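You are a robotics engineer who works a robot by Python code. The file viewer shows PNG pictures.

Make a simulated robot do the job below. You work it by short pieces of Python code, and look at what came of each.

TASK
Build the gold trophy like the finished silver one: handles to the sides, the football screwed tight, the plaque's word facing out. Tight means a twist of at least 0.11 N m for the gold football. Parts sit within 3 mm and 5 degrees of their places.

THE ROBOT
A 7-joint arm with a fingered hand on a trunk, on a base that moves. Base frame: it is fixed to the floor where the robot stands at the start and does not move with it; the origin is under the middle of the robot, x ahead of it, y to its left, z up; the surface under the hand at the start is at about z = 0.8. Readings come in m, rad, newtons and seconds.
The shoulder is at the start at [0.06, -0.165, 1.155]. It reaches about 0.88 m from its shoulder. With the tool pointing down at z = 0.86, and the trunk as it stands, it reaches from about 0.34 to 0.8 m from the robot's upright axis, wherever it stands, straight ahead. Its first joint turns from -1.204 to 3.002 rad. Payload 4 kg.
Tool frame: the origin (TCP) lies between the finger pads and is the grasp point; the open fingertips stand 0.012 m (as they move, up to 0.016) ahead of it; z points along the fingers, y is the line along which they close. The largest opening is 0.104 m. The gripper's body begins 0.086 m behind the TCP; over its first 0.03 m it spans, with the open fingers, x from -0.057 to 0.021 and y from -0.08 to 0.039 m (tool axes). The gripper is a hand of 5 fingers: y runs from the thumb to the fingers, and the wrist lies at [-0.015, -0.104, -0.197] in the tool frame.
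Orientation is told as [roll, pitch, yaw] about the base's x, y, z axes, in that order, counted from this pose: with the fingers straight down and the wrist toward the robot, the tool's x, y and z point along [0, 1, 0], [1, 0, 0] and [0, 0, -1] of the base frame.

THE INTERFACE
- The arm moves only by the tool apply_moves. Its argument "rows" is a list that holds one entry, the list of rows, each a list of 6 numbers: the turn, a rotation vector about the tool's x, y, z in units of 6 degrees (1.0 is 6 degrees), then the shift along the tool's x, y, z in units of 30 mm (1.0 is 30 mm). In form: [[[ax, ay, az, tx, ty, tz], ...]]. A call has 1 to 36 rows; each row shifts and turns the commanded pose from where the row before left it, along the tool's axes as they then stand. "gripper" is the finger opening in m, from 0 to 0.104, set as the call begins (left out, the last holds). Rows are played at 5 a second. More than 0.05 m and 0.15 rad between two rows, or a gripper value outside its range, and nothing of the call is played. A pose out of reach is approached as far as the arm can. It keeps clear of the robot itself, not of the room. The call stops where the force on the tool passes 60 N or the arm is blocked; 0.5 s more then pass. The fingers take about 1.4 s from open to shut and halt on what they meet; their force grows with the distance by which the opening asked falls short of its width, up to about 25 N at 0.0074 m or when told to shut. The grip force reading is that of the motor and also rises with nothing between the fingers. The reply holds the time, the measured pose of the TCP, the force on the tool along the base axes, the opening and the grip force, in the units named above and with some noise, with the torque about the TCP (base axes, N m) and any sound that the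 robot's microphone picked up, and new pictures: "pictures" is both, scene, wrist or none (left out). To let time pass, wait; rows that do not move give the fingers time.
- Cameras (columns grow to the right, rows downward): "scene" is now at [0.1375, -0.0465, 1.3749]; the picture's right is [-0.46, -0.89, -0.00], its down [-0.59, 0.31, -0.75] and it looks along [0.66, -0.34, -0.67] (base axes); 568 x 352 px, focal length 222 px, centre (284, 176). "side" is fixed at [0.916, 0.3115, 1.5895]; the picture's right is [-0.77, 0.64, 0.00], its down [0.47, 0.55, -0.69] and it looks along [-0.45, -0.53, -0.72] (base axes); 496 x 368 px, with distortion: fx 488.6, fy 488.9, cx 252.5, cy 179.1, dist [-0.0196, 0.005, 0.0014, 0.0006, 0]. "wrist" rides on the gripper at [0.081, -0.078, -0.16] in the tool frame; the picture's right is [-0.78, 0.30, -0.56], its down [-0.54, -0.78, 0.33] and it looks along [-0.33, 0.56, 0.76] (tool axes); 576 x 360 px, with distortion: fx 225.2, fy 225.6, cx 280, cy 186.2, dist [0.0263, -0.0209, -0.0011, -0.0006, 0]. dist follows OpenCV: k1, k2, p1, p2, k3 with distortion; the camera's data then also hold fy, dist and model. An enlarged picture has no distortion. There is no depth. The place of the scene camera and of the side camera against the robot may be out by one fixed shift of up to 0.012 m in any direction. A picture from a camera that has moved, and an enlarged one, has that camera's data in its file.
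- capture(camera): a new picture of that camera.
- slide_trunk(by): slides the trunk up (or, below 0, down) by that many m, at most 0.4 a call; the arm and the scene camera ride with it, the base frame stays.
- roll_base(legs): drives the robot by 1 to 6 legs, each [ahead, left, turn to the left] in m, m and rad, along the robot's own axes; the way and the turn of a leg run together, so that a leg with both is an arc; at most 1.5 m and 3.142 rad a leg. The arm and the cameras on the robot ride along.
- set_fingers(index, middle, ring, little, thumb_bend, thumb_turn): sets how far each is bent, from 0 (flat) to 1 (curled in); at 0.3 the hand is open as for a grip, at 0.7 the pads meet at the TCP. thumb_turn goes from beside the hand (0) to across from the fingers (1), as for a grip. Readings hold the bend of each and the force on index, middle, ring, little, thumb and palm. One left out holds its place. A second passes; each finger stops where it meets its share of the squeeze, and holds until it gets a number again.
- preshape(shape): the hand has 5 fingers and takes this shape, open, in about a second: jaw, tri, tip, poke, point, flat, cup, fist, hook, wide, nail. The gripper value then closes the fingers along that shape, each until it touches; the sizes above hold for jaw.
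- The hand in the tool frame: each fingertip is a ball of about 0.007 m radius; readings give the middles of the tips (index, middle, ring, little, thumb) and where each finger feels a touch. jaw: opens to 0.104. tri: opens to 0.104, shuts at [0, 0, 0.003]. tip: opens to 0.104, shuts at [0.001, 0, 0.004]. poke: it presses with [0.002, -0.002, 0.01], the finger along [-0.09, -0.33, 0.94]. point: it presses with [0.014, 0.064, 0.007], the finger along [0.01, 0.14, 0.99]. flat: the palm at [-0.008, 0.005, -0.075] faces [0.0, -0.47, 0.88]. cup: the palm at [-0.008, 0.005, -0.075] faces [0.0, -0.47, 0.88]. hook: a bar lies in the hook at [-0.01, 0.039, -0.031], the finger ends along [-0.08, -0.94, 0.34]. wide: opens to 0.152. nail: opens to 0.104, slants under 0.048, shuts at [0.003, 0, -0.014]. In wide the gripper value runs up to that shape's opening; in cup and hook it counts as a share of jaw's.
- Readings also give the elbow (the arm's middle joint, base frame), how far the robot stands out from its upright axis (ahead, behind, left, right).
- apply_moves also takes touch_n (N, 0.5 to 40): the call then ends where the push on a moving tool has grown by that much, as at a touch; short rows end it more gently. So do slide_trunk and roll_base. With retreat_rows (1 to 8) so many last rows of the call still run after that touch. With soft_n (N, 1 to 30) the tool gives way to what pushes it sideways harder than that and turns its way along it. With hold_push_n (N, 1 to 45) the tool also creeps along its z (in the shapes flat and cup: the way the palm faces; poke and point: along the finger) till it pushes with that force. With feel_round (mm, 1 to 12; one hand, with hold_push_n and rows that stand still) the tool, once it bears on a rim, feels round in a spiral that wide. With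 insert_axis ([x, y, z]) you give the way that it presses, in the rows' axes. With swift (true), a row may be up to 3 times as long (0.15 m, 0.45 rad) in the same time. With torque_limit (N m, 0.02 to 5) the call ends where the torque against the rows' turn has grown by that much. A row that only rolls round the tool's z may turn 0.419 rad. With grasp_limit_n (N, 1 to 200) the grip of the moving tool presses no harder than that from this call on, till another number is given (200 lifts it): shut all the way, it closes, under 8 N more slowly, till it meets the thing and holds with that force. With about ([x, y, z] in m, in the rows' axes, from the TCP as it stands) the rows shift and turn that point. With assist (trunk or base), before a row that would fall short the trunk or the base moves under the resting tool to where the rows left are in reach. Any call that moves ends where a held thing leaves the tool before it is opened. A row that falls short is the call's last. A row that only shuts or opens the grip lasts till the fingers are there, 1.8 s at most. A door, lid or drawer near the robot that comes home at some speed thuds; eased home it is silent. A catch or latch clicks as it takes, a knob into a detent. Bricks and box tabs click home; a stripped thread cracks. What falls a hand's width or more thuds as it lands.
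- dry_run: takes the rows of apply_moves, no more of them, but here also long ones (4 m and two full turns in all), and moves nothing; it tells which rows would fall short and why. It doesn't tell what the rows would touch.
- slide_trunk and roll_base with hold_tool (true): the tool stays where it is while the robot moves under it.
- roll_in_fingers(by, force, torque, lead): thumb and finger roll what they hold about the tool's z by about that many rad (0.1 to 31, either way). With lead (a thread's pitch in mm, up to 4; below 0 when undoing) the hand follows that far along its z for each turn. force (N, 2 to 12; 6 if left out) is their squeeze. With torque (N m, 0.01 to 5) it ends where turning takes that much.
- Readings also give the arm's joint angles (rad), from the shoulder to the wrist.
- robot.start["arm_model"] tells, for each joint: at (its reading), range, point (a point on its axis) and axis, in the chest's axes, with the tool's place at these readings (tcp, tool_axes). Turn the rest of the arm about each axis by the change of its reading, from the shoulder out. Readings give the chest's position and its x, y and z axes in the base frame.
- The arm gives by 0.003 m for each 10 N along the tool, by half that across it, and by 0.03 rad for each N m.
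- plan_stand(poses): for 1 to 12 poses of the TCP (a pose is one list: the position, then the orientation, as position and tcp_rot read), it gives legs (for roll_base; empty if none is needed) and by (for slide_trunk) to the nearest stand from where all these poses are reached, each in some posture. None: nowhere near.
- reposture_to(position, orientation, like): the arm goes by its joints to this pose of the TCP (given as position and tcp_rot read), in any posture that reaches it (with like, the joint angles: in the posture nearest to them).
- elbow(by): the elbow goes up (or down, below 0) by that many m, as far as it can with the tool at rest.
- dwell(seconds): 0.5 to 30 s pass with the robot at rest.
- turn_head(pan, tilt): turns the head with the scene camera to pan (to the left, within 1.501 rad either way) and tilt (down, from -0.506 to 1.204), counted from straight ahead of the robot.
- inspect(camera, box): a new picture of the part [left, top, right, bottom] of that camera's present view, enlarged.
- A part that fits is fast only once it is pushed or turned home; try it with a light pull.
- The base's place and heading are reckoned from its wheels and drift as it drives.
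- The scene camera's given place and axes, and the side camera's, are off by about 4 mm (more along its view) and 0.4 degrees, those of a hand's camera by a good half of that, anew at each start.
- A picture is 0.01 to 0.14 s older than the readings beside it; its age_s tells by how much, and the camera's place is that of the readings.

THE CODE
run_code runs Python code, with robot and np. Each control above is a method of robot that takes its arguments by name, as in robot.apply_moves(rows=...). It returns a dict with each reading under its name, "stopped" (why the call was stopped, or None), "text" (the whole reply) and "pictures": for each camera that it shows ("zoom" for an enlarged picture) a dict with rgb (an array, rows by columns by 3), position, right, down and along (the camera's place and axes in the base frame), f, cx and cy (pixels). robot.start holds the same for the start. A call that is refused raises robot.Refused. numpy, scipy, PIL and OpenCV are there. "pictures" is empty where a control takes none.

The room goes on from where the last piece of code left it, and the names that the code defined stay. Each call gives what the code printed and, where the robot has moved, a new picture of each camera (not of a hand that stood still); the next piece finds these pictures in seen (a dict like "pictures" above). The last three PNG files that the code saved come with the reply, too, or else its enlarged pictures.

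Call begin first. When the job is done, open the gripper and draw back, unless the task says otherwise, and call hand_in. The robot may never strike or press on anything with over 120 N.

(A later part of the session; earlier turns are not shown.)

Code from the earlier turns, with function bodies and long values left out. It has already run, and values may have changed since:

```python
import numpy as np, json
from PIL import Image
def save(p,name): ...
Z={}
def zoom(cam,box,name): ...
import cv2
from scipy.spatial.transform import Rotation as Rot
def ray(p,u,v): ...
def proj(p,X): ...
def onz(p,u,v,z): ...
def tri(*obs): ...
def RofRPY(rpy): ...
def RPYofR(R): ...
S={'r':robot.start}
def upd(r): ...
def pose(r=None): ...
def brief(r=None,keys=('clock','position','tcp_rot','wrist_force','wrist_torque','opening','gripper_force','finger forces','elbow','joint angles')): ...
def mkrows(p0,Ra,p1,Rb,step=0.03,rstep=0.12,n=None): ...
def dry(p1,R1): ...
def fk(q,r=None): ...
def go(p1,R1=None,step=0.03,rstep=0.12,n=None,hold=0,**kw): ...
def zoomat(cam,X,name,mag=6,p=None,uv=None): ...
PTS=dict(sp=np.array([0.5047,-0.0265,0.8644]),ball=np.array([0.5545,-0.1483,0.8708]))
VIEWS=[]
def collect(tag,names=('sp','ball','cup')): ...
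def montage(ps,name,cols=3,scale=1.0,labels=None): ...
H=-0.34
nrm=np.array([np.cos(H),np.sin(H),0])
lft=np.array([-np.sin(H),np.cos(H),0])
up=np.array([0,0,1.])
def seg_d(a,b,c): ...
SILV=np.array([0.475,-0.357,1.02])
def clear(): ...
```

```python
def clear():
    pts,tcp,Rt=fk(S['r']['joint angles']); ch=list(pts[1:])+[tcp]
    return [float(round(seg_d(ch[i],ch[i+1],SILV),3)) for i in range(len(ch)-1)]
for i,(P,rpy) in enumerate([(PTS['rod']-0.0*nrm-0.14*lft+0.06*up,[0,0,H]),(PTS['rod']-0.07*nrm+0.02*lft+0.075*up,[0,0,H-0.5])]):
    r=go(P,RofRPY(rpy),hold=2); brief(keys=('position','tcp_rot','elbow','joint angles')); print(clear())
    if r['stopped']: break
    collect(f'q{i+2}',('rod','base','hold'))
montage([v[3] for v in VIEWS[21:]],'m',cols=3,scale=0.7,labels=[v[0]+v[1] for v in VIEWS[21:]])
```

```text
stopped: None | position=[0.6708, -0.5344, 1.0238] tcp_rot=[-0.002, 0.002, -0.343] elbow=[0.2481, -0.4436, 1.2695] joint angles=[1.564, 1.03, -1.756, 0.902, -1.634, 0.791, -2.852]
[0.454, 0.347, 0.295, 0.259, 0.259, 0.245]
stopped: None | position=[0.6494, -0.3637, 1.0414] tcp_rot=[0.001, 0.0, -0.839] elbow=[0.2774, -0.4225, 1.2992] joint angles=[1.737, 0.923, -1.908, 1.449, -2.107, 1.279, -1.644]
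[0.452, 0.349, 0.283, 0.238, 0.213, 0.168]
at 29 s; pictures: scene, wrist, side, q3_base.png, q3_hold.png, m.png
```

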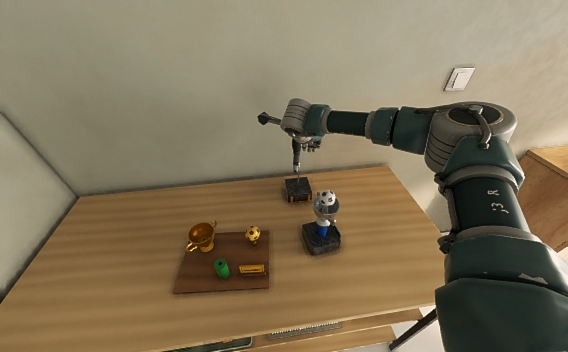

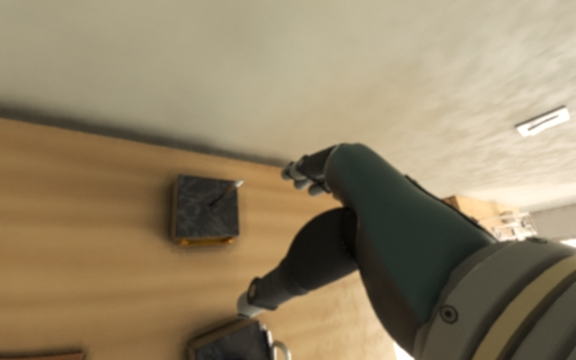

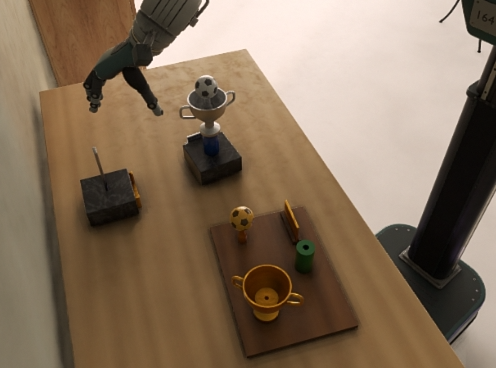

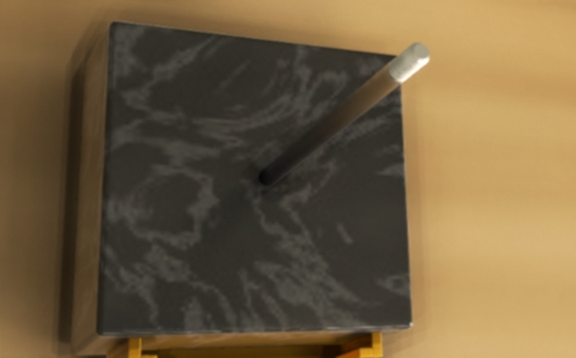

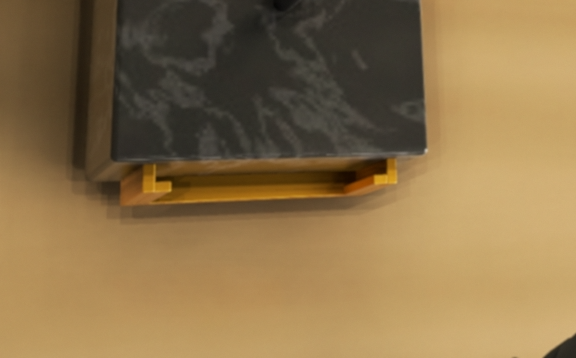

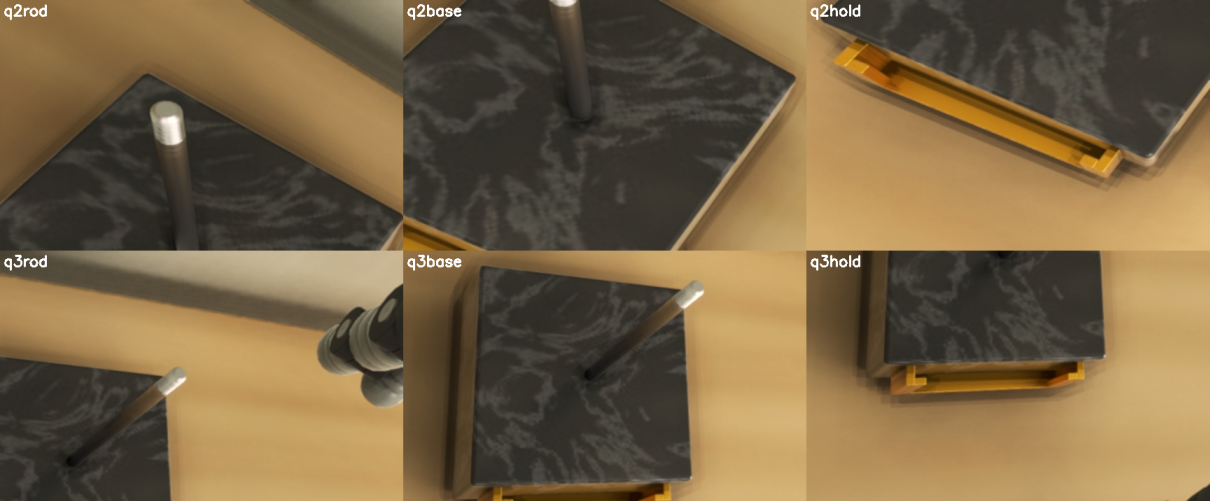

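```python
from scipy import ndimage as ndi
from scipy.optimize import least_squares
def samp(img,xy):
    img=img.astype(float)
    return np.stack([ndi.map_coordinates(img[...,c],[xy[...,1],xy[...,0]],order=1,mode='nearest') for c in range(3)],-1)
def edges_along(img,P,N,s,mode='abs',wt=None):
    t=np.arange(-s,s+0.01,0.25); xy=P[:,None,:]+N[:,None,:]*t[None,:,None]
    v=samp(img,xy); g=ndi.gaussian_filter1d(v,3,axis=1,order=1,mode='nearest')*4
    if mode=='abs': m=np.linalg.norm(g,axis=2)
    else: m=g@np.array(mode,float)
    if wt: m=m*np.exp(-0.5*(t/(wt*s))**2)
    k=m.argmax(1); return P+N*t[k][:,None],m[np.arange(len(k)),k]
def ell_pts(e,n=72):
    (cx,cy),(a,b),ang=e; th=np.linspace(0,2*np.pi,n,endpoint=False); A=np.radians(ang); Rm=np.array([[np.cos(A),-np.sin(A)],[np.sin(A),np.cos(A)]])
    P=np.stack([a/2*np.cos(th),b/2*np.sin(th)],1)@Rm.T+[cx,cy]; N=np.stack([b*np.cos(th),a*np.sin(th)],1)@Rm.T
    return P,N/np.linalg.norm(N,axis=1,keepdims=True)
def circ3(c,r,n=72,ax=(0,0,1.)):
    ax=np.array(ax,float);ax/=np.linalg.norm(ax); u=np.cross(ax,[0,1,0.]) if abs(ax[1])<0.9 else np.cross(ax,[1.,0,0]); u/=np.linalg.norm(u); v=np.cross(ax,u)
    th=np.linspace(0,2*np.pi,n,endpoint=False); return np.array(c)+r*(np.outer(np.cos(th),u)+np.outer(np.sin(th),v))
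def normals2(P):
    T=np.roll(P,-1,0)-np.roll(P,1,0); N=np.stack([T[:,1],-T[:,0]],1); N/=np.linalg.norm(N,axis=1,keepdims=True)
    if np.mean(np.sum(N*(P-P.mean(0)),1))<0: N=-N
    return N
def sph3(p,c,r,n=72):
    d=np.array(c)-p['position']; L=np.linalg.norm(d); d/=L
    return circ3(c-d*r*r/L,r*np.sqrt(1-(r/L)**2),n,d)
def fit2d(p,C3,c3,guess,mode='abs',ss=(8,4,2.5),fixscale=False):
    P0=proj(p,C3); c0=proj(p,c3); N=normals2(P0); x=np.array([guess[0]-c0[0],guess[1]-c0[1],1.0])
    for s in ss:
        P=c0+(P0-c0)*x[2]+x[:2]; E,m=edges_along(p['rgb'],P,N,s,mode); w=np.clip(m/np.median(m),0,1)
        f=lambda x: np.append(w*np.sum((c0+(P0-c0)*x[2]+x[:2]-E)*N,1),(x[2]-1)*(1e4 if fixscale else 0))
        x=least_squares(f,x,loss='cauchy',f_scale=0.7).x
    P=c0+(P0-c0)*x[2]+x[:2]
    return c0+x[:2],x[2],P,float(np.median(np.abs(f(x))))
def draw(p,items,s=1):
    im=np.ascontiguousarray(np.asarray(p['rgb']).astype(np.uint8).copy())
    if s!=1: im=cv2.resize(im,None,fx=s,fy=s,interpolation=cv2.INTER_CUBIC)
    for P,col in items:
        for q in np.atleast_2d(P):
            if np.all(np.abs(q)<5000): cv2.circle(im,(int(round(((q[0]+.5)*s-.5)*8)),int(round(((q[1]+.5)*s-.5)*8))),8,col,-1,cv2.LINE_AA,3)
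    return im
G=[(162,93),(511,96),(859,108),(142,299),(506,309),(872,321),(158,580),(503,534),(873,524),(170,734),(514,742),(861,752),(164,959),(510,959),(865,963)]
OBS=[];ims=[]
def feat(p,n,g):
    X=PTS[n]
    if n=='sp': return fit2d(p,circ3(X,0.0055),X,g,mode=(-0.3,1,1))
    if n=='cup': return fit2d(p,circ3(X,0.0035),X,g,mode=(1,1,0),ss=(5,3,2))
    if n=='ball': return fit2d(p,sph3(p,X,0.022),X,g)
for k,g in enumerate(G):
    tag,n,cam,p,_=VIEWS[k]; g=(g[0]/0.6-576*(k%3),g[1]/0.6-358*(k//3))
    c,s,P,e=feat(p,n,g); print(tag,n,c,round(s,3),round(e,2)); OBS.append((n,cam,p,c,tag)); ims.append(draw(p,[(P[::2],(255,0,255)),(c,(255,0,0))]))
for nm,cam,n,g in [('s1','side','sp',(391,247)),('s1','side','ball',(116,124)),('s2','side','cup',(243,220)),('h3','scene','sp',(154,236)),('h3','scene','ball',(341,76))]:
    p=Z[nm]; c,s,P,e=feat(p,n,g); print(nm,n,c,round(s,3),round(e,2)); OBS.append((n,cam,p,c,nm)); ims.append(draw(p,[(P[::2],(255,0,255)),(c,(255,0,0))]))
montage(ims,'m',cols=4,scale=0.55)
montage([VIEWS[k][3] for k in (15,16,17,18,19,20)],'m2',cols=3)
montage([VIEWS[k][3] for k in (21,22,23,24,25,26)],'m3',cols=3)
```

```text
p0 sp [270.3467 153.8102] 1.092 0.17
p0 ball [276.1354 159.6887] 1.033 0.35
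p0 cup [279.8553 180.6958] 1.022 0.01
p1 sp [238.0839 138.94  ] 1.091 0.24
p1 ball [267.3726 158.9441] 0.998 0.58
p1 cup [301.5353 177.4033] 1.02 0.0
p2 sp [264.5292 250.0906] 1.105 0.23
p2 ball [258.8411 173.0635] 1.025 0.51
p2 cup [302.7811 157.2478] 1.029 0.02
p3 sp [284.7023 147.4556] 1.082 0.04
p3 ball [278.1864 163.0804] 1.007 0.48
p3 cup [282.3725 180.0416] 1.022 0.0
p4 sp [273.1755 166.1419] 1.079 0.07
p4 ball [276.6571 166.8449] 1.026 0.5
p4 cup [289.0785 172.4557] 1.021 0.0
s1 sp [391.0442 247.2566] 1.071 0.01
s1 ball [114.9873 123.5399] 1.039 0.22
s2 cup [243.45   220.1352] 1.054 0.0
h3 sp [153.9683 235.4138] 1.07 0.04
h3 ball [340.4322  75.1852] 1.041 0.25
at 29 s; pictures: m.png, m2.png, m3.png
```

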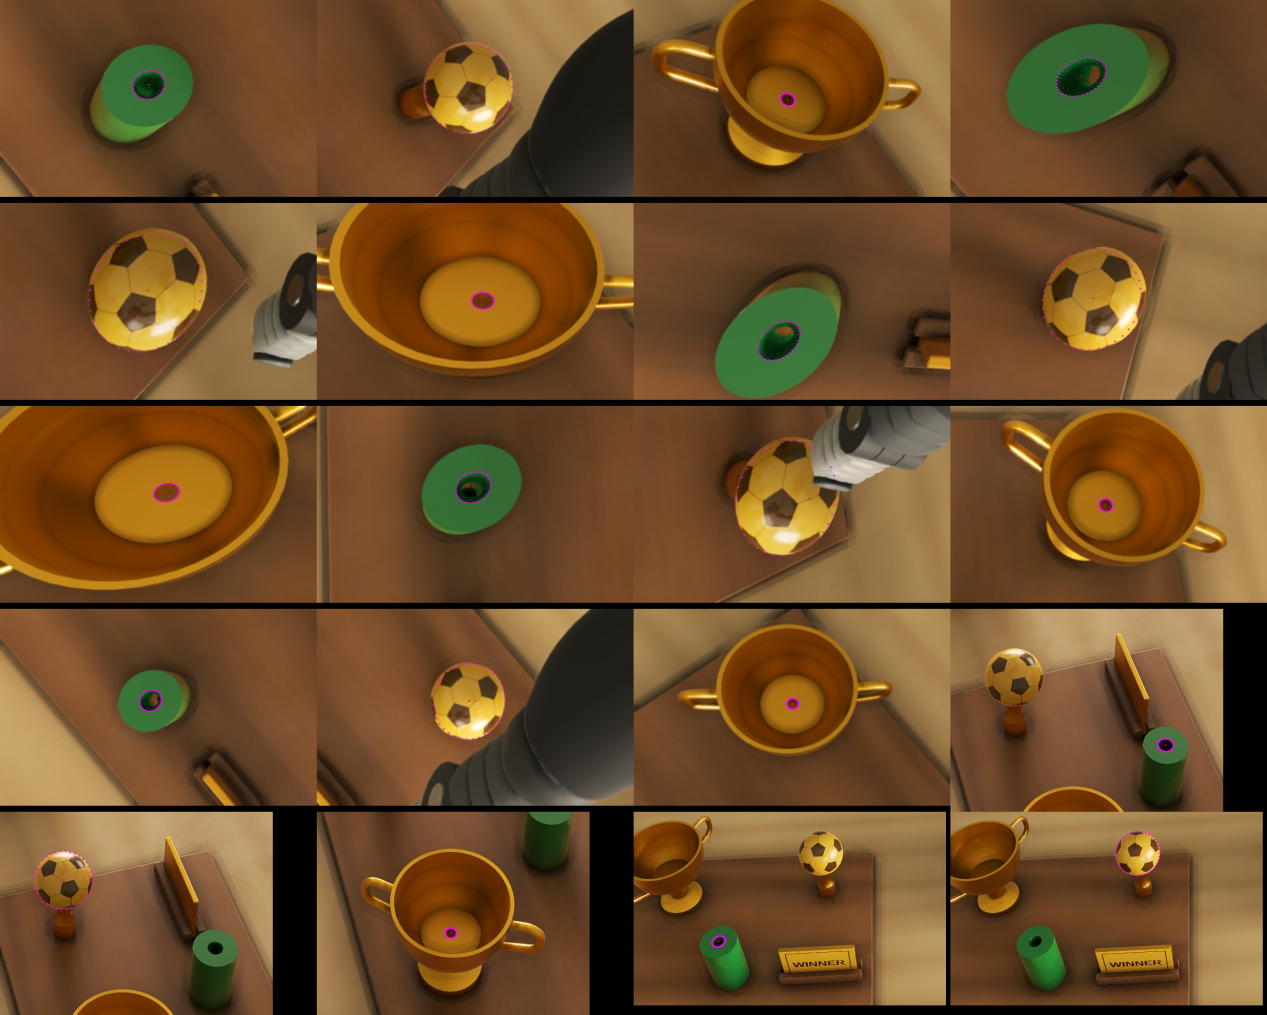

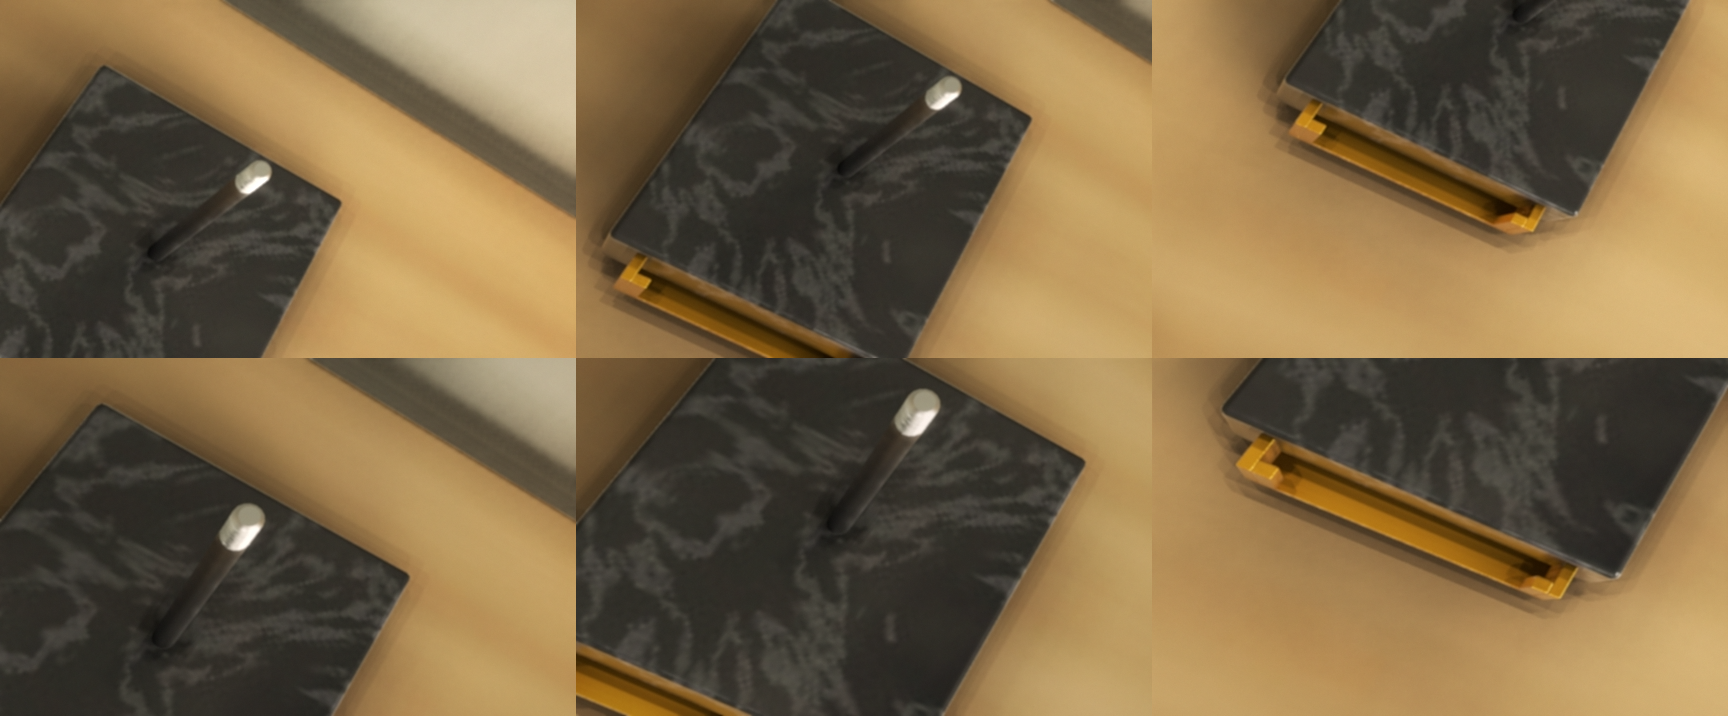

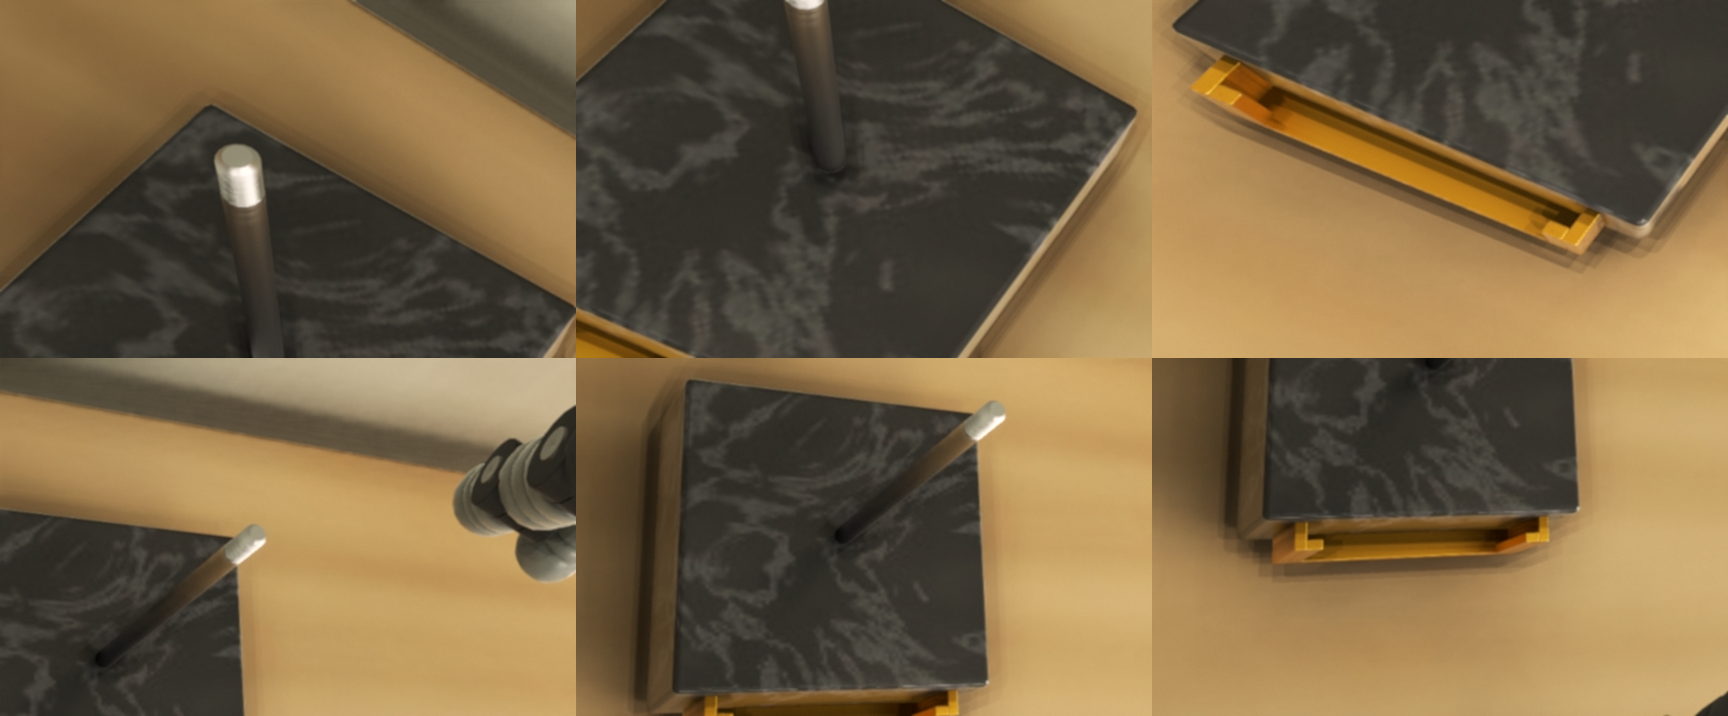

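```python
def mo(k0,x,y):
    k=k0+int(x//576)+3*int(y//358); return VIEWS[k][3],np.array([x%576,y%358],float),VIEWS[k][0]
man=[(15,'rod',260,170),(15,'BL',103,65),(15,'BR',343,203),(15,'FL',1284,80),(15,'FR',1577,215),(15,'rod',248,517),(15,'BL',101,403),(15,'BR',411,577),(15,'FL',1222,410),(15,'FR',1619,577),
(21,'rod',236,157),(21,'BL',211,104),(21,'BR',1138,110),(21,'FL',1172,27),(21,'FR',1644,226),(21,'rod',257,532),(21,'BL',687,379),(21,'FL',673,692),(21,'FR',989,686)]
OBS=OBS[:20]
for k0,n,x,y in man:
    p,c,tag=mo(k0,x,y); OBS.append((n,'wrist',p,c,tag))
for n,a,b in [('rod',(273,42),(170,46)),('FL',(199,262),(325,239)),('FR',(357,247),(291,123)),('BR',(323,152),(120,166)),('BL',(178,165),(142,290))]:
    OBS.append((n,'scene',Z['h1'],np.array(a,float),'h1')); OBS.append((n,'side',Z['s4'],np.array(b,float),'s4'))
    if n not in PTS: PTS[n]=tri((Z['h1'],*a),(Z['s4'],*b))[0]
CAL={c:np.zeros(6) for c in('wrist','scene','side')}
def corr(p,x):
    M=np.stack([p['right'],p['down'],p['along']],1); U,_,Vt=np.linalg.svd(M); M=U@Vt
    q=dict(p); q['position']=p['position']+M@x[:3]; M2=M@Rot.from_rotvec(x[3:]).as_matrix()
    q['right'],q['down'],q['along']=M2.T; return q
def BA(OBS,verbose=True):
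    names=sorted({o[0] for o in OBS}); cams=['wrist','scene','side']; tags=sorted({o[4] for o in OBS if o[1]=='wrist'})
    x0=np.concatenate([np.zeros(18)]+[PTS[n] for n in names]+[np.zeros(6*len(tags))]); nb=18+3*len(names)
    def res(x,raw=False):
        out=[]
        for n,cam,p,c,tag in OBS:
            k=cams.index(cam); xc=x[6*k:6*k+6].copy()
            if cam=='wrist': j=tags.index(tag); xc=xc+x[nb+6*j:nb+6*j+6]
            q=corr(p,xc); i=names.index(n); X=x[18+3*i:21+3*i]-q['position']
            e=np.array([X@q['right'],X@q['down']])/(X@q['along'])*q['f']+[q['cx'],q['cy']]-c
            out.append(e if raw else e/(0.6 if n in('sp','cup') else 2.0 if n=='ball' else 1.5))
        if raw: return out
        out.append(x[:6]/np.array([.0025]*3+[.004]*3))
        for k in(1,2): out.append(x[6*k:6*k+6]/np.array([.009]*3+[.007]*3))
        out.append(x[nb:]/np.tile([.0003]*3+[.001]*3,len(tags)))
        return np.concatenate(out)
    s=least_squares(res,x0,loss='soft_l1',f_scale=2,x_scale=1e-3); x=s.x; sd=np.sqrt(np.diag(np.linalg.inv(s.jac.T@s.jac)))
    for k,c in enumerate(cams): CAL[c]=x[6*k:6*k+6]; print(c,CAL[c],sd[6*k:6*k+6])
    for i,n in enumerate(names): PTS[n]=x[18+3*i:21+3*i]; print(n,PTS[n],sd[18+3*i:21+3*i])
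    if verbose:
        print([(o[0],o[4],np.round(e,1).tolist()) for o,e in zip(OBS,res(x,True))])
        for j,t in enumerate(tags): print(t,x[nb+6*j:nb+6*j+6])
    print('cost',s.cost,len(s.fun)-len(x))
BA(OBS)
```

```text
wrist [ 0.0031  0.0004 -0.0006  0.0007 -0.0025  0.0012] [0.0012 0.001  0.0011 0.0022 0.0023 0.0023]
scene [-0.0088 -0.0058  0.0006  0.0034 -0.0044 -0.0012] [0.0037 0.0039 0.0021 0.0049 0.0047 0.0035]
side [-0.0034  0.0048 -0.009  -0.0031  0.0014  0.0041] [0.0033 0.0045 0.0024 0.0048 0.0035 0.0027]
BL [ 0.7781 -0.3678  0.8455] [0.0007 0.0007 0.0019]
BR [ 0.7446 -0.4611  0.846 ] [0.0008 0.0008 0.0021]
FL [ 0.6847 -0.3347  0.8452] [0.0006 0.0006 0.0018]
FR [ 0.6517 -0.4283  0.8453] [0.0006 0.0007 0.0019]
ball [ 0.565  -0.1404  0.8751] [0.0006 0.0007 0.002 ]
cup [0.6322 0.0065 0.8532] [0.0007 0.0006 0.0018]
rod [ 0.7146 -0.3976  0.9659] [0.0006 0.0006 0.0016]
sp [ 0.5159 -0.0184  0.8678] [0.0005 0.0006 0.0018]
[('sp', 'p0', [0.1, 0.0]), ('ball', 'p0', [-2.1, 0.1]), ('cup', 'p0', [-0.1, 0.3]), ('sp', 'p1', [-0.3, 0.4]), ('ball', 'p1', [1.9, -1.9]), ('cup', 'p1', [0.2, -0.5]), ('sp', 'p2', [-0.2, -0.5]), ('ball', 'p2', [5.1, 0.8]), ('cup', 'p2', [-0.1, 0.4]), ('sp', 'p3', [-0.1, 0.1]), ('ball', 'p3', [-0.1, -1.7]), ('cup', 'p3', [0.2, 0.1]), ('sp', 'p4', [0.4, -0.2]), ('ball', 'p4', [-3.5, 0.8]), ('cup', 'p4', [-0.1, 0.1]), ('sp', 's1', [0.1, 0.0]), ('ball', 's1', [0.7, -0.9]), ('cup', 's2', [-0.2, -0.0]), ('sp', 'h3', [-0.1, -0.0]), ('ball', 'h3', [1.0, 1.0]), ('rod', 'q0', [0.1, -0.4]), ('BL', 'q0', [0.4, -0.3]), ('BR', 'q0', [-0.8, -0.5]), ('FL', 'q0', [1.2, 0.1]), ('FR', 'q0', [-0.8, 0.5]), ('rod', 'q1', [-0.3, 0.1]), ('BL', 'q1', [0.4, -0.1]), ('BR', 'q1', [0.0, -0.5]), ('FL', 'q1', [-0.3, -0.1]), ('FR', 'q1', [-0.9, 1.1]), ('rod', 'q2', [0.3, -0.4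]), ('BL', 'q2', [-0.4, 0.1]), ('BR', 'q2', [0.2, 0.9]), ('FL', 'q2', [-0.5, -0.1]), ('FR', 'q2', [0.9, -0.5]), ('rod', 'q3', [0.1, 0.6]), ('BL', 'q3', [0.5, 0.3]), ('FL', 'q3', [0.7, 0.2]), ('FR', 'q3', [-0.6, -1.5]), ('rod', 'h1', [-0.4, 0.9]), ('rod', 's4', [-0.1, -0.8]), ('FL', 'h1', [0.4, -0.7]), ('FL', 's4', [0.4, 2.6]), ('FR', 'h1', [0.6, -0.5]), ('FR', 's4', [0.0, -0.5]), ('BR', 'h1', [-0.2, 0.2]), ('BR', 's4', [-0.5, -0.8]), ('BL', 'h1', [-0.6, -0.3]), ('BL', 's4', [0.5, 0.7])]
p0 [-0.0001  0.0004  0.     -0.0013 -0.0003 -0.0004]
p1 [ 0.0001 -0.0002 -0.0003  0.0005 -0.0004  0.0004]
p2 [-0.0001 -0.      0.      0.0001 -0.0001 -0.0001]
p3 [ 0.0001  0.      0.0001  0.      0.0004 -0.0001]
p4 [ 0.     -0.0001  0.0001  0.0004  0.0002  0.0001]
q0 [ 0.     -0.0001  0.0001  0.0003  0.0002  0.0001]
q1 [-0.0002  0.0001 -0.0002 -0.0005 -0.0009  0.0001]
q2 [ 0.0001 -0.0001  0.      0.0001  0.0002  0.    ]
q3 [ 0.0001  0.      0.0001  0.0002  0.0005 -0.    ]
cost 20.91463525175496 74
at 29 s; pictures: none, as the robot has not moved
```

```python
def C(p,cam): return corr(p,CAL[cam])
def camof(p):
    W=p['rgb'].shape[1]; return {576:'wrist',568:'scene',496:'side'}[W]
def Cc(p): return C(p,camof(p))
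def fit3(views,model,x0,ss=(6,3,2),prior=None,mode='abs',ret=False):
    # model(x,p)->list of closed 3D contours with optional masks
    x=np.array(x0,float)
    for s in ss:
        D=[]
        for vi,p in enumerate(views):
            for ci,(C3,mask) in enumerate(model(x,p)):
                P=proj(p,C3); N=normals2(P); Hh,Ww=p['rgb'].shape[:2]
                ok=(P[:,0]>s)&(P[:,0]<Ww-s)&(P[:,1]>s)&(P[:,1]<Hh-s)
                if mask is not None: ok&=mask
                if ok.sum()<3: continue
                E,m=edges_along(p['rgb'],P[ok],N[ok],s,mode); D.append((vi,ci,ok,E,N[ok],np.clip(m/np.median(m),0,1)))
        def f(x):
            Ms=[model(x,p) for p in views]
            o=[w*np.sum((proj(views[vi],Ms[vi][ci][0])[ok]-E)*N,1) for vi,ci,ok,E,N,w in D]
            if prior is not None: o.append((x-np.array(x0))/np.array(prior))
            return np.concatenate(o)
        x=least_squares(f,x,loss='cauchy',f_scale=0.8,x_scale=1e-3).x
    return x,float(np.median(np.abs(f(x))))
def show(views,model,x,name,cols=3,scale=1):
    ims=[]
    for p in views:
        it=[]
        for C3,mask in model(x,p):
            P=proj(p,C3); it.append(((P if mask is None else P[mask])[::2],(255,0,255)))
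        ims.append(draw(p,it))
    montage(ims,name,cols=cols,scale=scale)
def facing(C3,c,p,th=0.15):
    d=p['position']-c; d[2]=0; d/=np.linalg.norm(d); e=C3-c; e[:,2]=0; e/=np.linalg.norm(e,axis=1,keepdims=True); return e@d>th
def msp(x,p):
    c=np.array([x[0],x[1],x[2]]); b=np.array([x[0],x[1],x[3]]); B=circ3(b,x[4])
    return [(circ3(c,x[4]),None),(B,facing(B,b,p))]
vs=[Cc(Z[k]) for k in('w1','s1','h3')]
xs,e=fit3(vs,msp,[*PTS['sp'],0.813,0.017],ss=(10,5,2)); print('spacer',xs,e); show(vs,msp,xs,'m')
def mcup(x,p):
    c=np.array([x[0],x[1],x[2]]); b=np.array([x[0],x[1],x[4]]); B=circ3(b,x[5])
    return [(circ3(c,x[3]),None),(B,facing(B,b,p,0.4))]
vc=[Cc(Z[k]) for k in('w2','s2','b')] if 'b' in Z else [Cc(Z[k]) for k in('w2','s2','h3')]
xc,e=fit3(vc,mcup,[*PTS['cup'][:2],0.902,0.0415,0.813,0.022],ss=(10,5,2)); print('cup',xc,e); show(vc,mcup,xc,'m2')
def mball(x,p):
    b=np.array([x[0],x[1],x[4]]); B=circ3(b,x[5])
    return [(sph3(p,x[:3],x[3]),None),(B,facing(B,b,p,0.3))]
vb=[Cc(Z[k]) for k in('p0_ball','s1','h3')]
xb,e=fit3(vb,mball,[*PTS['ball'],0.023,0.813,0.009],ss=(6,3,2)); print('ball',xb,e); show(vb,mball,xb,'m3')
```

```text
spacer [ 0.5167 -0.0181  0.8686  0.8084  0.0171] 0.37821127114028097
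cup [0.6326 0.0069 0.8944 0.0402 0.814  0.0217] 0.3816354093304719
ball [ 0.566  -0.1401  0.8755  0.023   0.8109  0.0092] 0.3771029596019317
at 29 s; pictures: m.png, m2.png, m3.png
```

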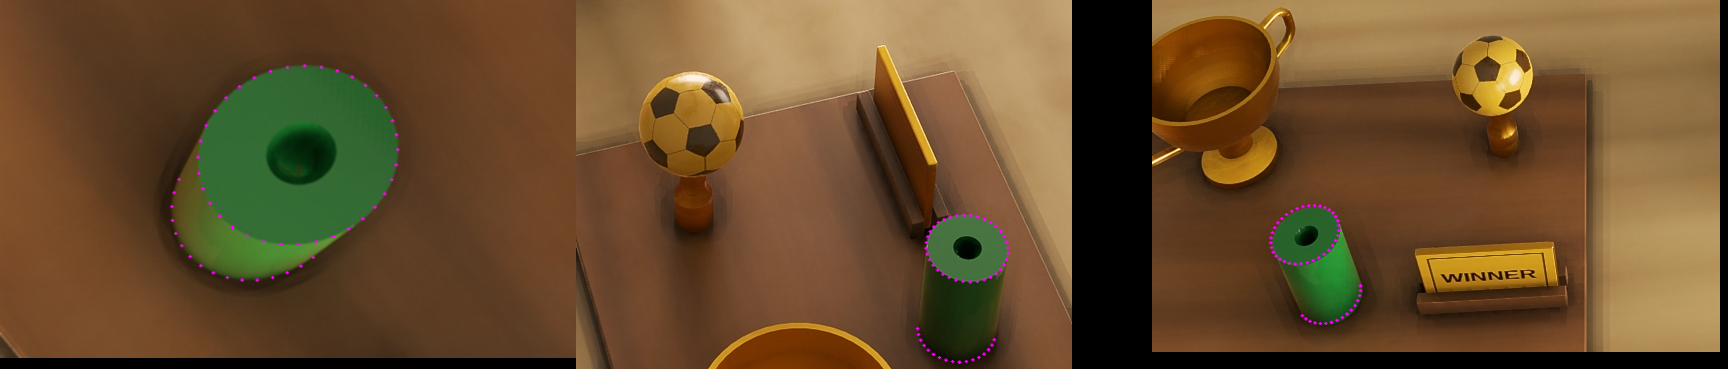

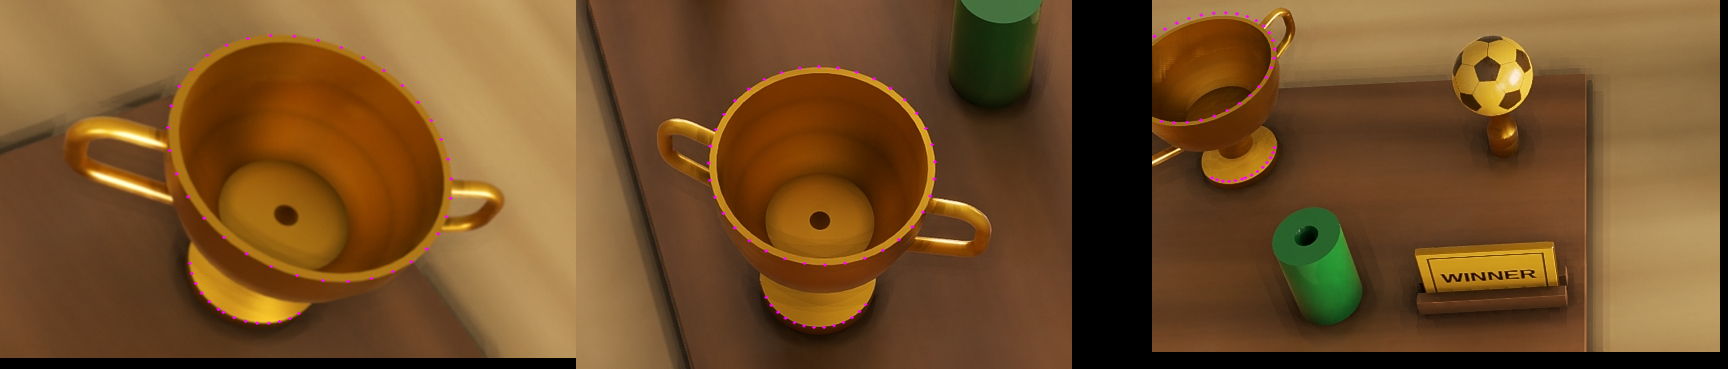

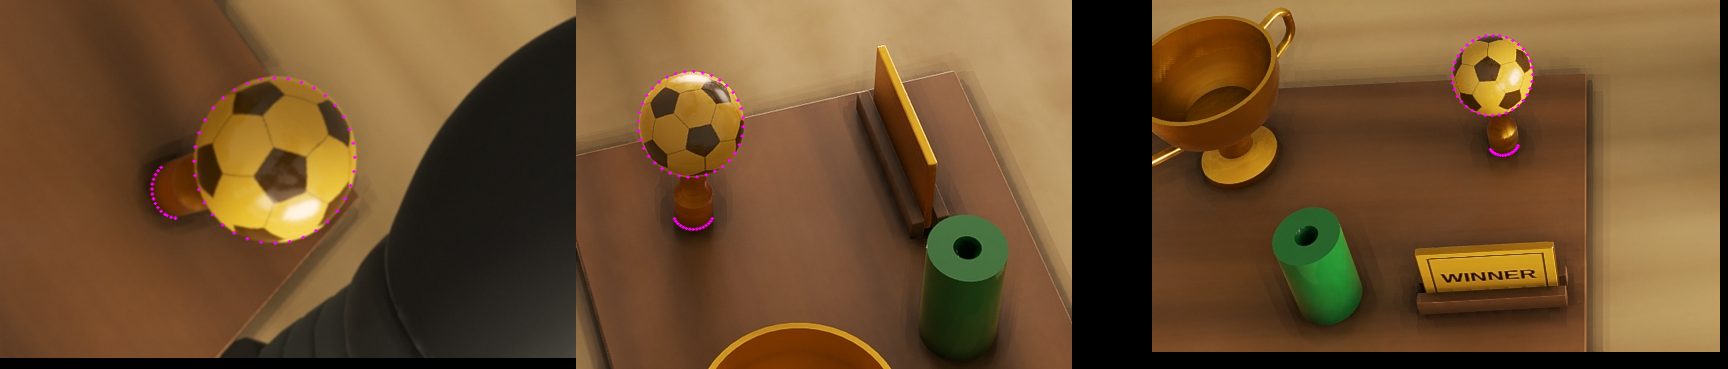

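```python
def crop(p,box,s,name=None,items=()):
    im=draw(p,items,s); l,t,r_,b=[int(v*s) for v in box]; im=im[t:b,l:r_].copy()
    for x in range((box[0]//10+1)*10,box[2],10):
        X=int((x+.5-box[0])*s); cv2.line(im,(X,0),(X,10 if x%20==0 else 5),(255,255,255),1)
        if x%20==0: cv2.putText(im,str(x),(X-14,22),0,0.4,(255,255,255),1)
    for y in range((box[1]//10+1)*10,box[3],10):
        Y=int((y+.5-box[1])*s); cv2.line(im,(0,Y),(10 if y%20==0 else 5,Y),(255,255,255),1)
        if y%20==0: cv2.putText(im,str(y),(12,Y+4),0,0.4,(255,255,255),1)
    if name: Image.fromarray(im).save(name+'.png')
    return im
H=-0.341; nrm=np.array([np.cos(H),np.sin(H),0]); lft=np.array([-np.sin(H),np.cos(H),0])
BC=np.array([0.7147,-0.3978,0.8455])
def loc(X): d=np.array(X)-BC; return np.array([d@nrm,d@lft,d[2]])*1000
montage([crop(Z['q2_hold'],[20,40,140,140],5),crop(Z['q2_hold'],[360,180,480,280],5),crop(Z['q3_hold'],[100,130,220,230],5),crop(Z['q3_hold'],[310,130,430,230],5)],'m',cols=2)
montage([crop(Z['w3'],[140,30,290,130],4),crop(Z['w3'],[300,230,450,330],4),crop(Z['s1'],[270,30,420,130],4),crop(Z['s1'],[290,140,440,240],4)],'m2',cols=2)
crop(Z['h1'],[190,230,370,330],5,'m3');
```

```text
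at 29 s; pictures: m.png, m2.png, m3.png
```

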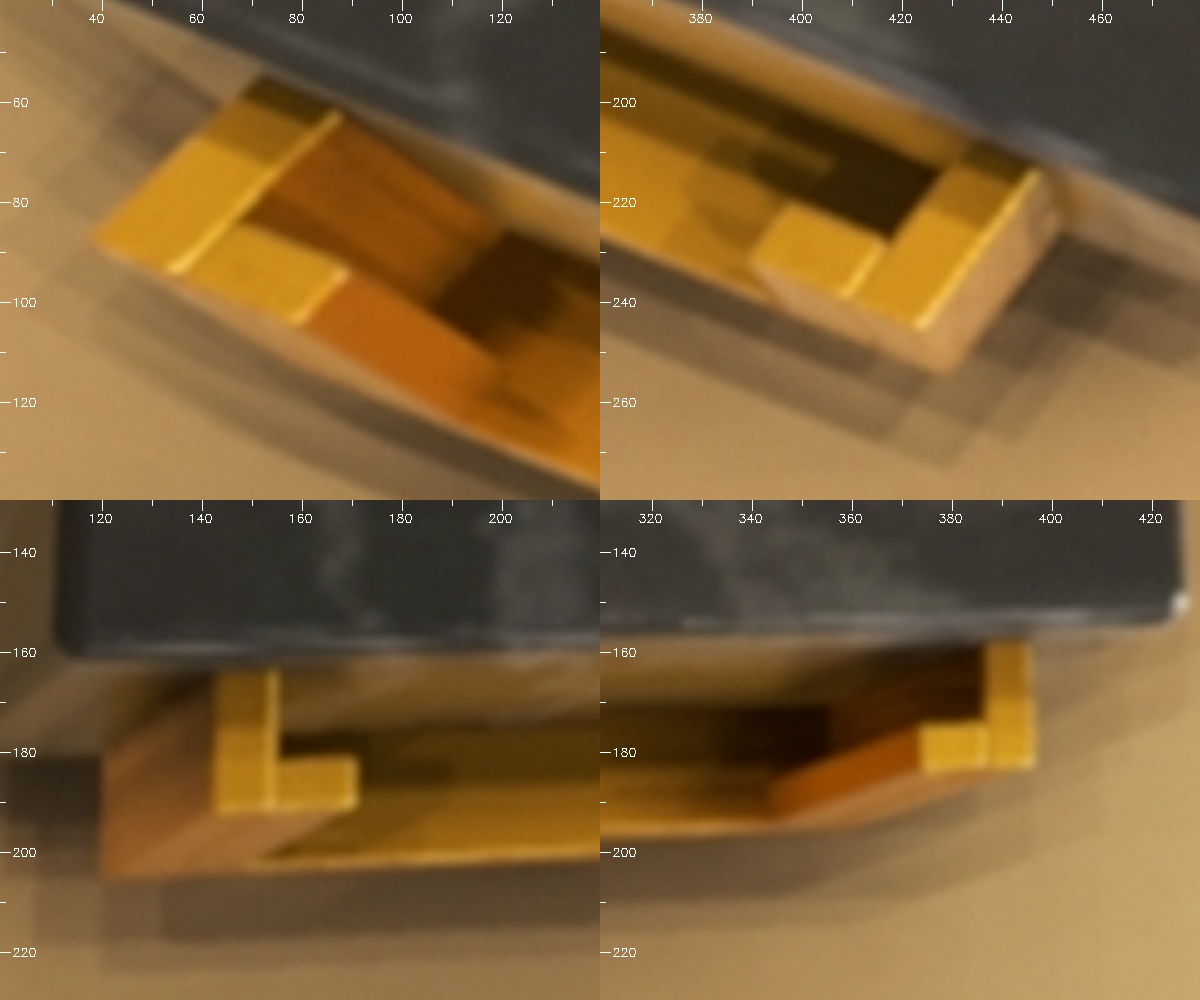

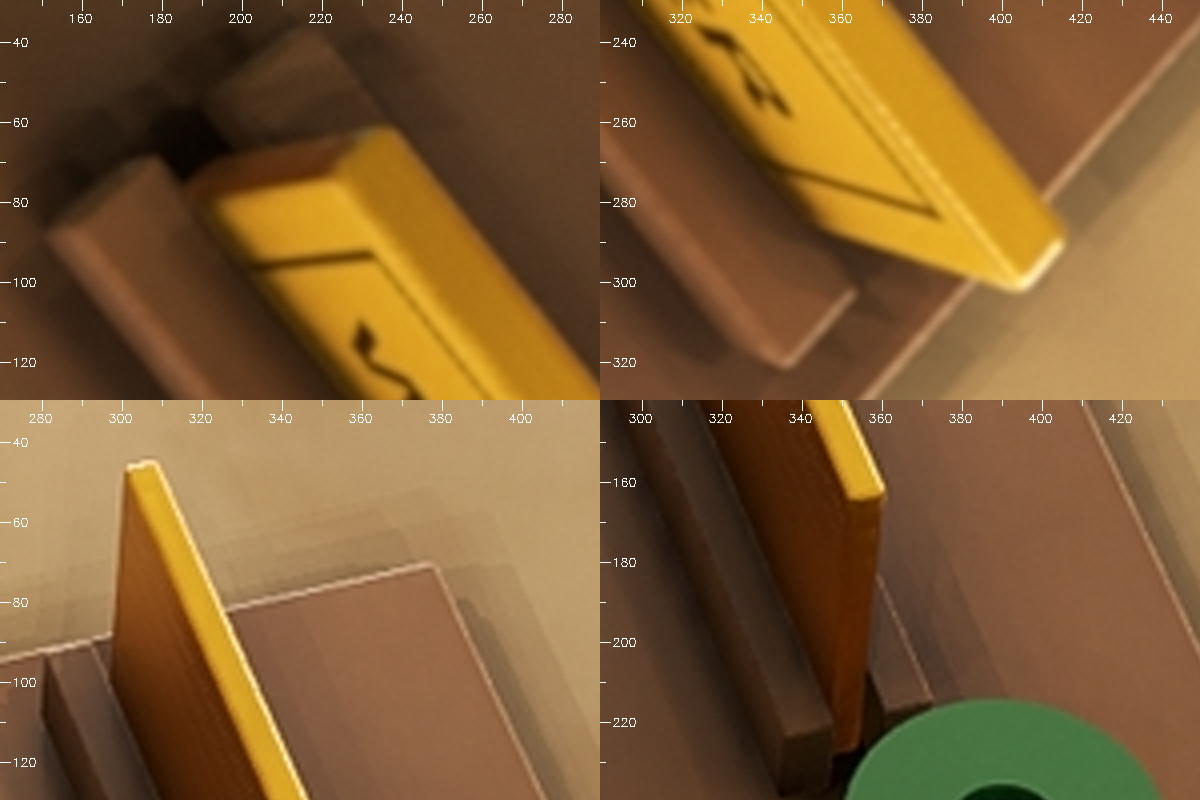

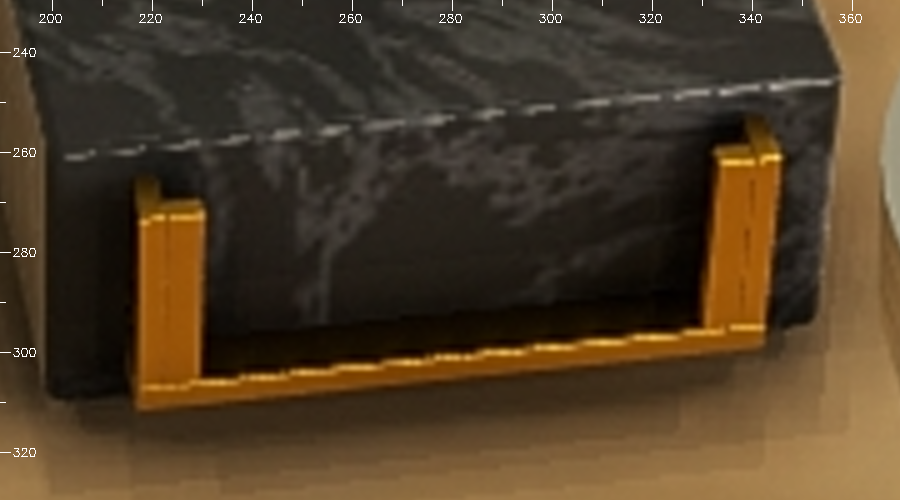

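```python
q2,q3,h1,w3,s1,h3=[Cc(Z[k]) for k in('q2_hold','q3_hold','h1','w3','s1','h3')]
for n,obs in dict(Lout_front=[(q2,37,87.5),(q3,142.5,192.5),(h1,217.3,273.5)],Llip_inner=[(q2,68,84),(q3,155.5,181)],Llip_end_front=[(q2,79.5,105),(q3,171,191.5),(h1,230.5,272.3)],Lin_back=[(q2,88.5,62),(q3,155,163.5)],
  Rout_front=[(q2,424,246),(q3,396.5,183),(h1,345.7,261.5)],Rlip_inner=[(q2,417.5,228.5),(q3,386.5,173.8)],Rlip_end_front=[(q2,389,231),(q3,374,184),(h1,332.7,262.3)],Rout_back=[(q2,448,213.5),(q3,396,157.5)],
  Lbot=[(q3,120,205.5),(h1,217,311.5)]).items():
    X,e=tri(*obs); print(n,loc(X),e)
# floor top front edge
o,d=ray(h1,280,301.5); t=((BC-0.059*nrm-o)@nrm)/(d@nrm); print('floor top',loc(o+t*d))
o,d=ray(h1,205,309.5); t=((BC-0.050*nrm-o)@nrm)/(d@nrm); print('base bottom',loc(o+t*d))
PL={}
for n,obs in dict(TLf=[(w3,222,73),(s1,360.5,163.3),(h3,263.5,252)],TLb=[(w3,237,61),(s1,351.5,164.5)],TRf=[(w3,404,303),(s1,308.5,44.5),(h3,402,245)],TRb=[(w3,416.5,290),(s1,300.5,46)]).items():
    X,e=tri(*obs); PL[n]=X; print(n,X,e)
print(np.linalg.norm(PL['TLf']-PL['TRf']),np.linalg.norm(PL['TLb']-PL['TRb']),np.linalg.norm(PL['TLf']-PL['TLb']))
d=(PL['TLf']+PL['TLb']-PL['TRf']-PL['TRb'])/2; print('plaque yaw',np.arctan2(-d[0],d[1]))
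print('plaque bottom-left', onz(s1,354,226.5,0.809), onz(s1,354,226.5,0.812))
print('tray corner',tri((h3,434,74),(s1,-3,155)), tri((s1,378,71),(Cc(Z['b']) if 'b' in Z else s1,442,298)) if 'b' in Z else '')
print('silver ball',tri((Cc(Z['h2']),276,60),(Cc(Z['s3']),236,67)))
s7=Cc(Z['s7']); h2=Cc(Z['h2'])
print('silver corner',tri((s7,421,208),(h2,208,301)),tri((s7,189,291),(h2,161,203)))
print('silver plaque top',tri((s7,110,95),(h2,283,170)))
```

```text
Lout_front [-58.5235  40.0844  -3.5555] [0.0001, 0.0004, 0.0003]
Llip_inner [-55.4662  36.7405  -4.3851] [0.0002, 0.0002]
Llip_end_front [-58.5596  32.032   -3.5152] [0.0001, 0.0004, 0.0004]
Lin_back [-50.2118  37.0487  -4.3774] [0.0001, 0.0001]
Rout_front [-58.5539 -39.8828  -3.4989] [0.0, 0.0005, 0.0005]
Rlip_inner [-55.5264 -36.3096  -4.4273] [0.0002, 0.0002]
Rlip_end_front [-58.5253 -31.7938  -3.2131] [0.0001, 0.0005, 0.0004]
Rout_back [-50.2467 -39.6971  -3.931 ] [0.0001, 0.0001]
Lbot [-58.2505  39.8231 -35.6165] [0.0005, 0.0005]
floor top [-59.      -0.4961 -31.3346]
base bottom [-50.      45.5606 -40.6339]
TLf [ 0.4879 -0.0654  0.856 ] [0.0005, 0.0005, 0.0011]
TLb [ 0.4914 -0.0667  0.8563] [0.0001, 0.0001]
TRf [ 0.4581 -0.1309  0.8563] [0.0007, 0.0006, 0.0013]
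TRb [ 0.4614 -0.132   0.8564] [0.0001, 0.0001]
0.0719783329861322 0.07178008560452528 0.003763182996659194
plaque yaw -0.4283752822731476
plaque bottom-left [ 0.4875 -0.0648  0.809 ] [ 0.4892 -0.0634  0.812 ]
tray corner (array([ 0.5888, -0.2041,  0.8132]), [0.0028, 0.0028]) 
silver ball (array([ 0.4793, -0.3521,  1.0195]), [0.0001, 0.0001])
silver corner (array([ 0.4407, -0.2938,  0.8468]), [0.0005, 0.0005]) (array([ 0.5365, -0.3135,  0.8473]), [0.001, 0.001])
silver plaque top (array([ 0.5065, -0.4059,  0.8672]), [0.0001, 0.0001])
at 29 s; pictures: none, as the robot has not moved
```

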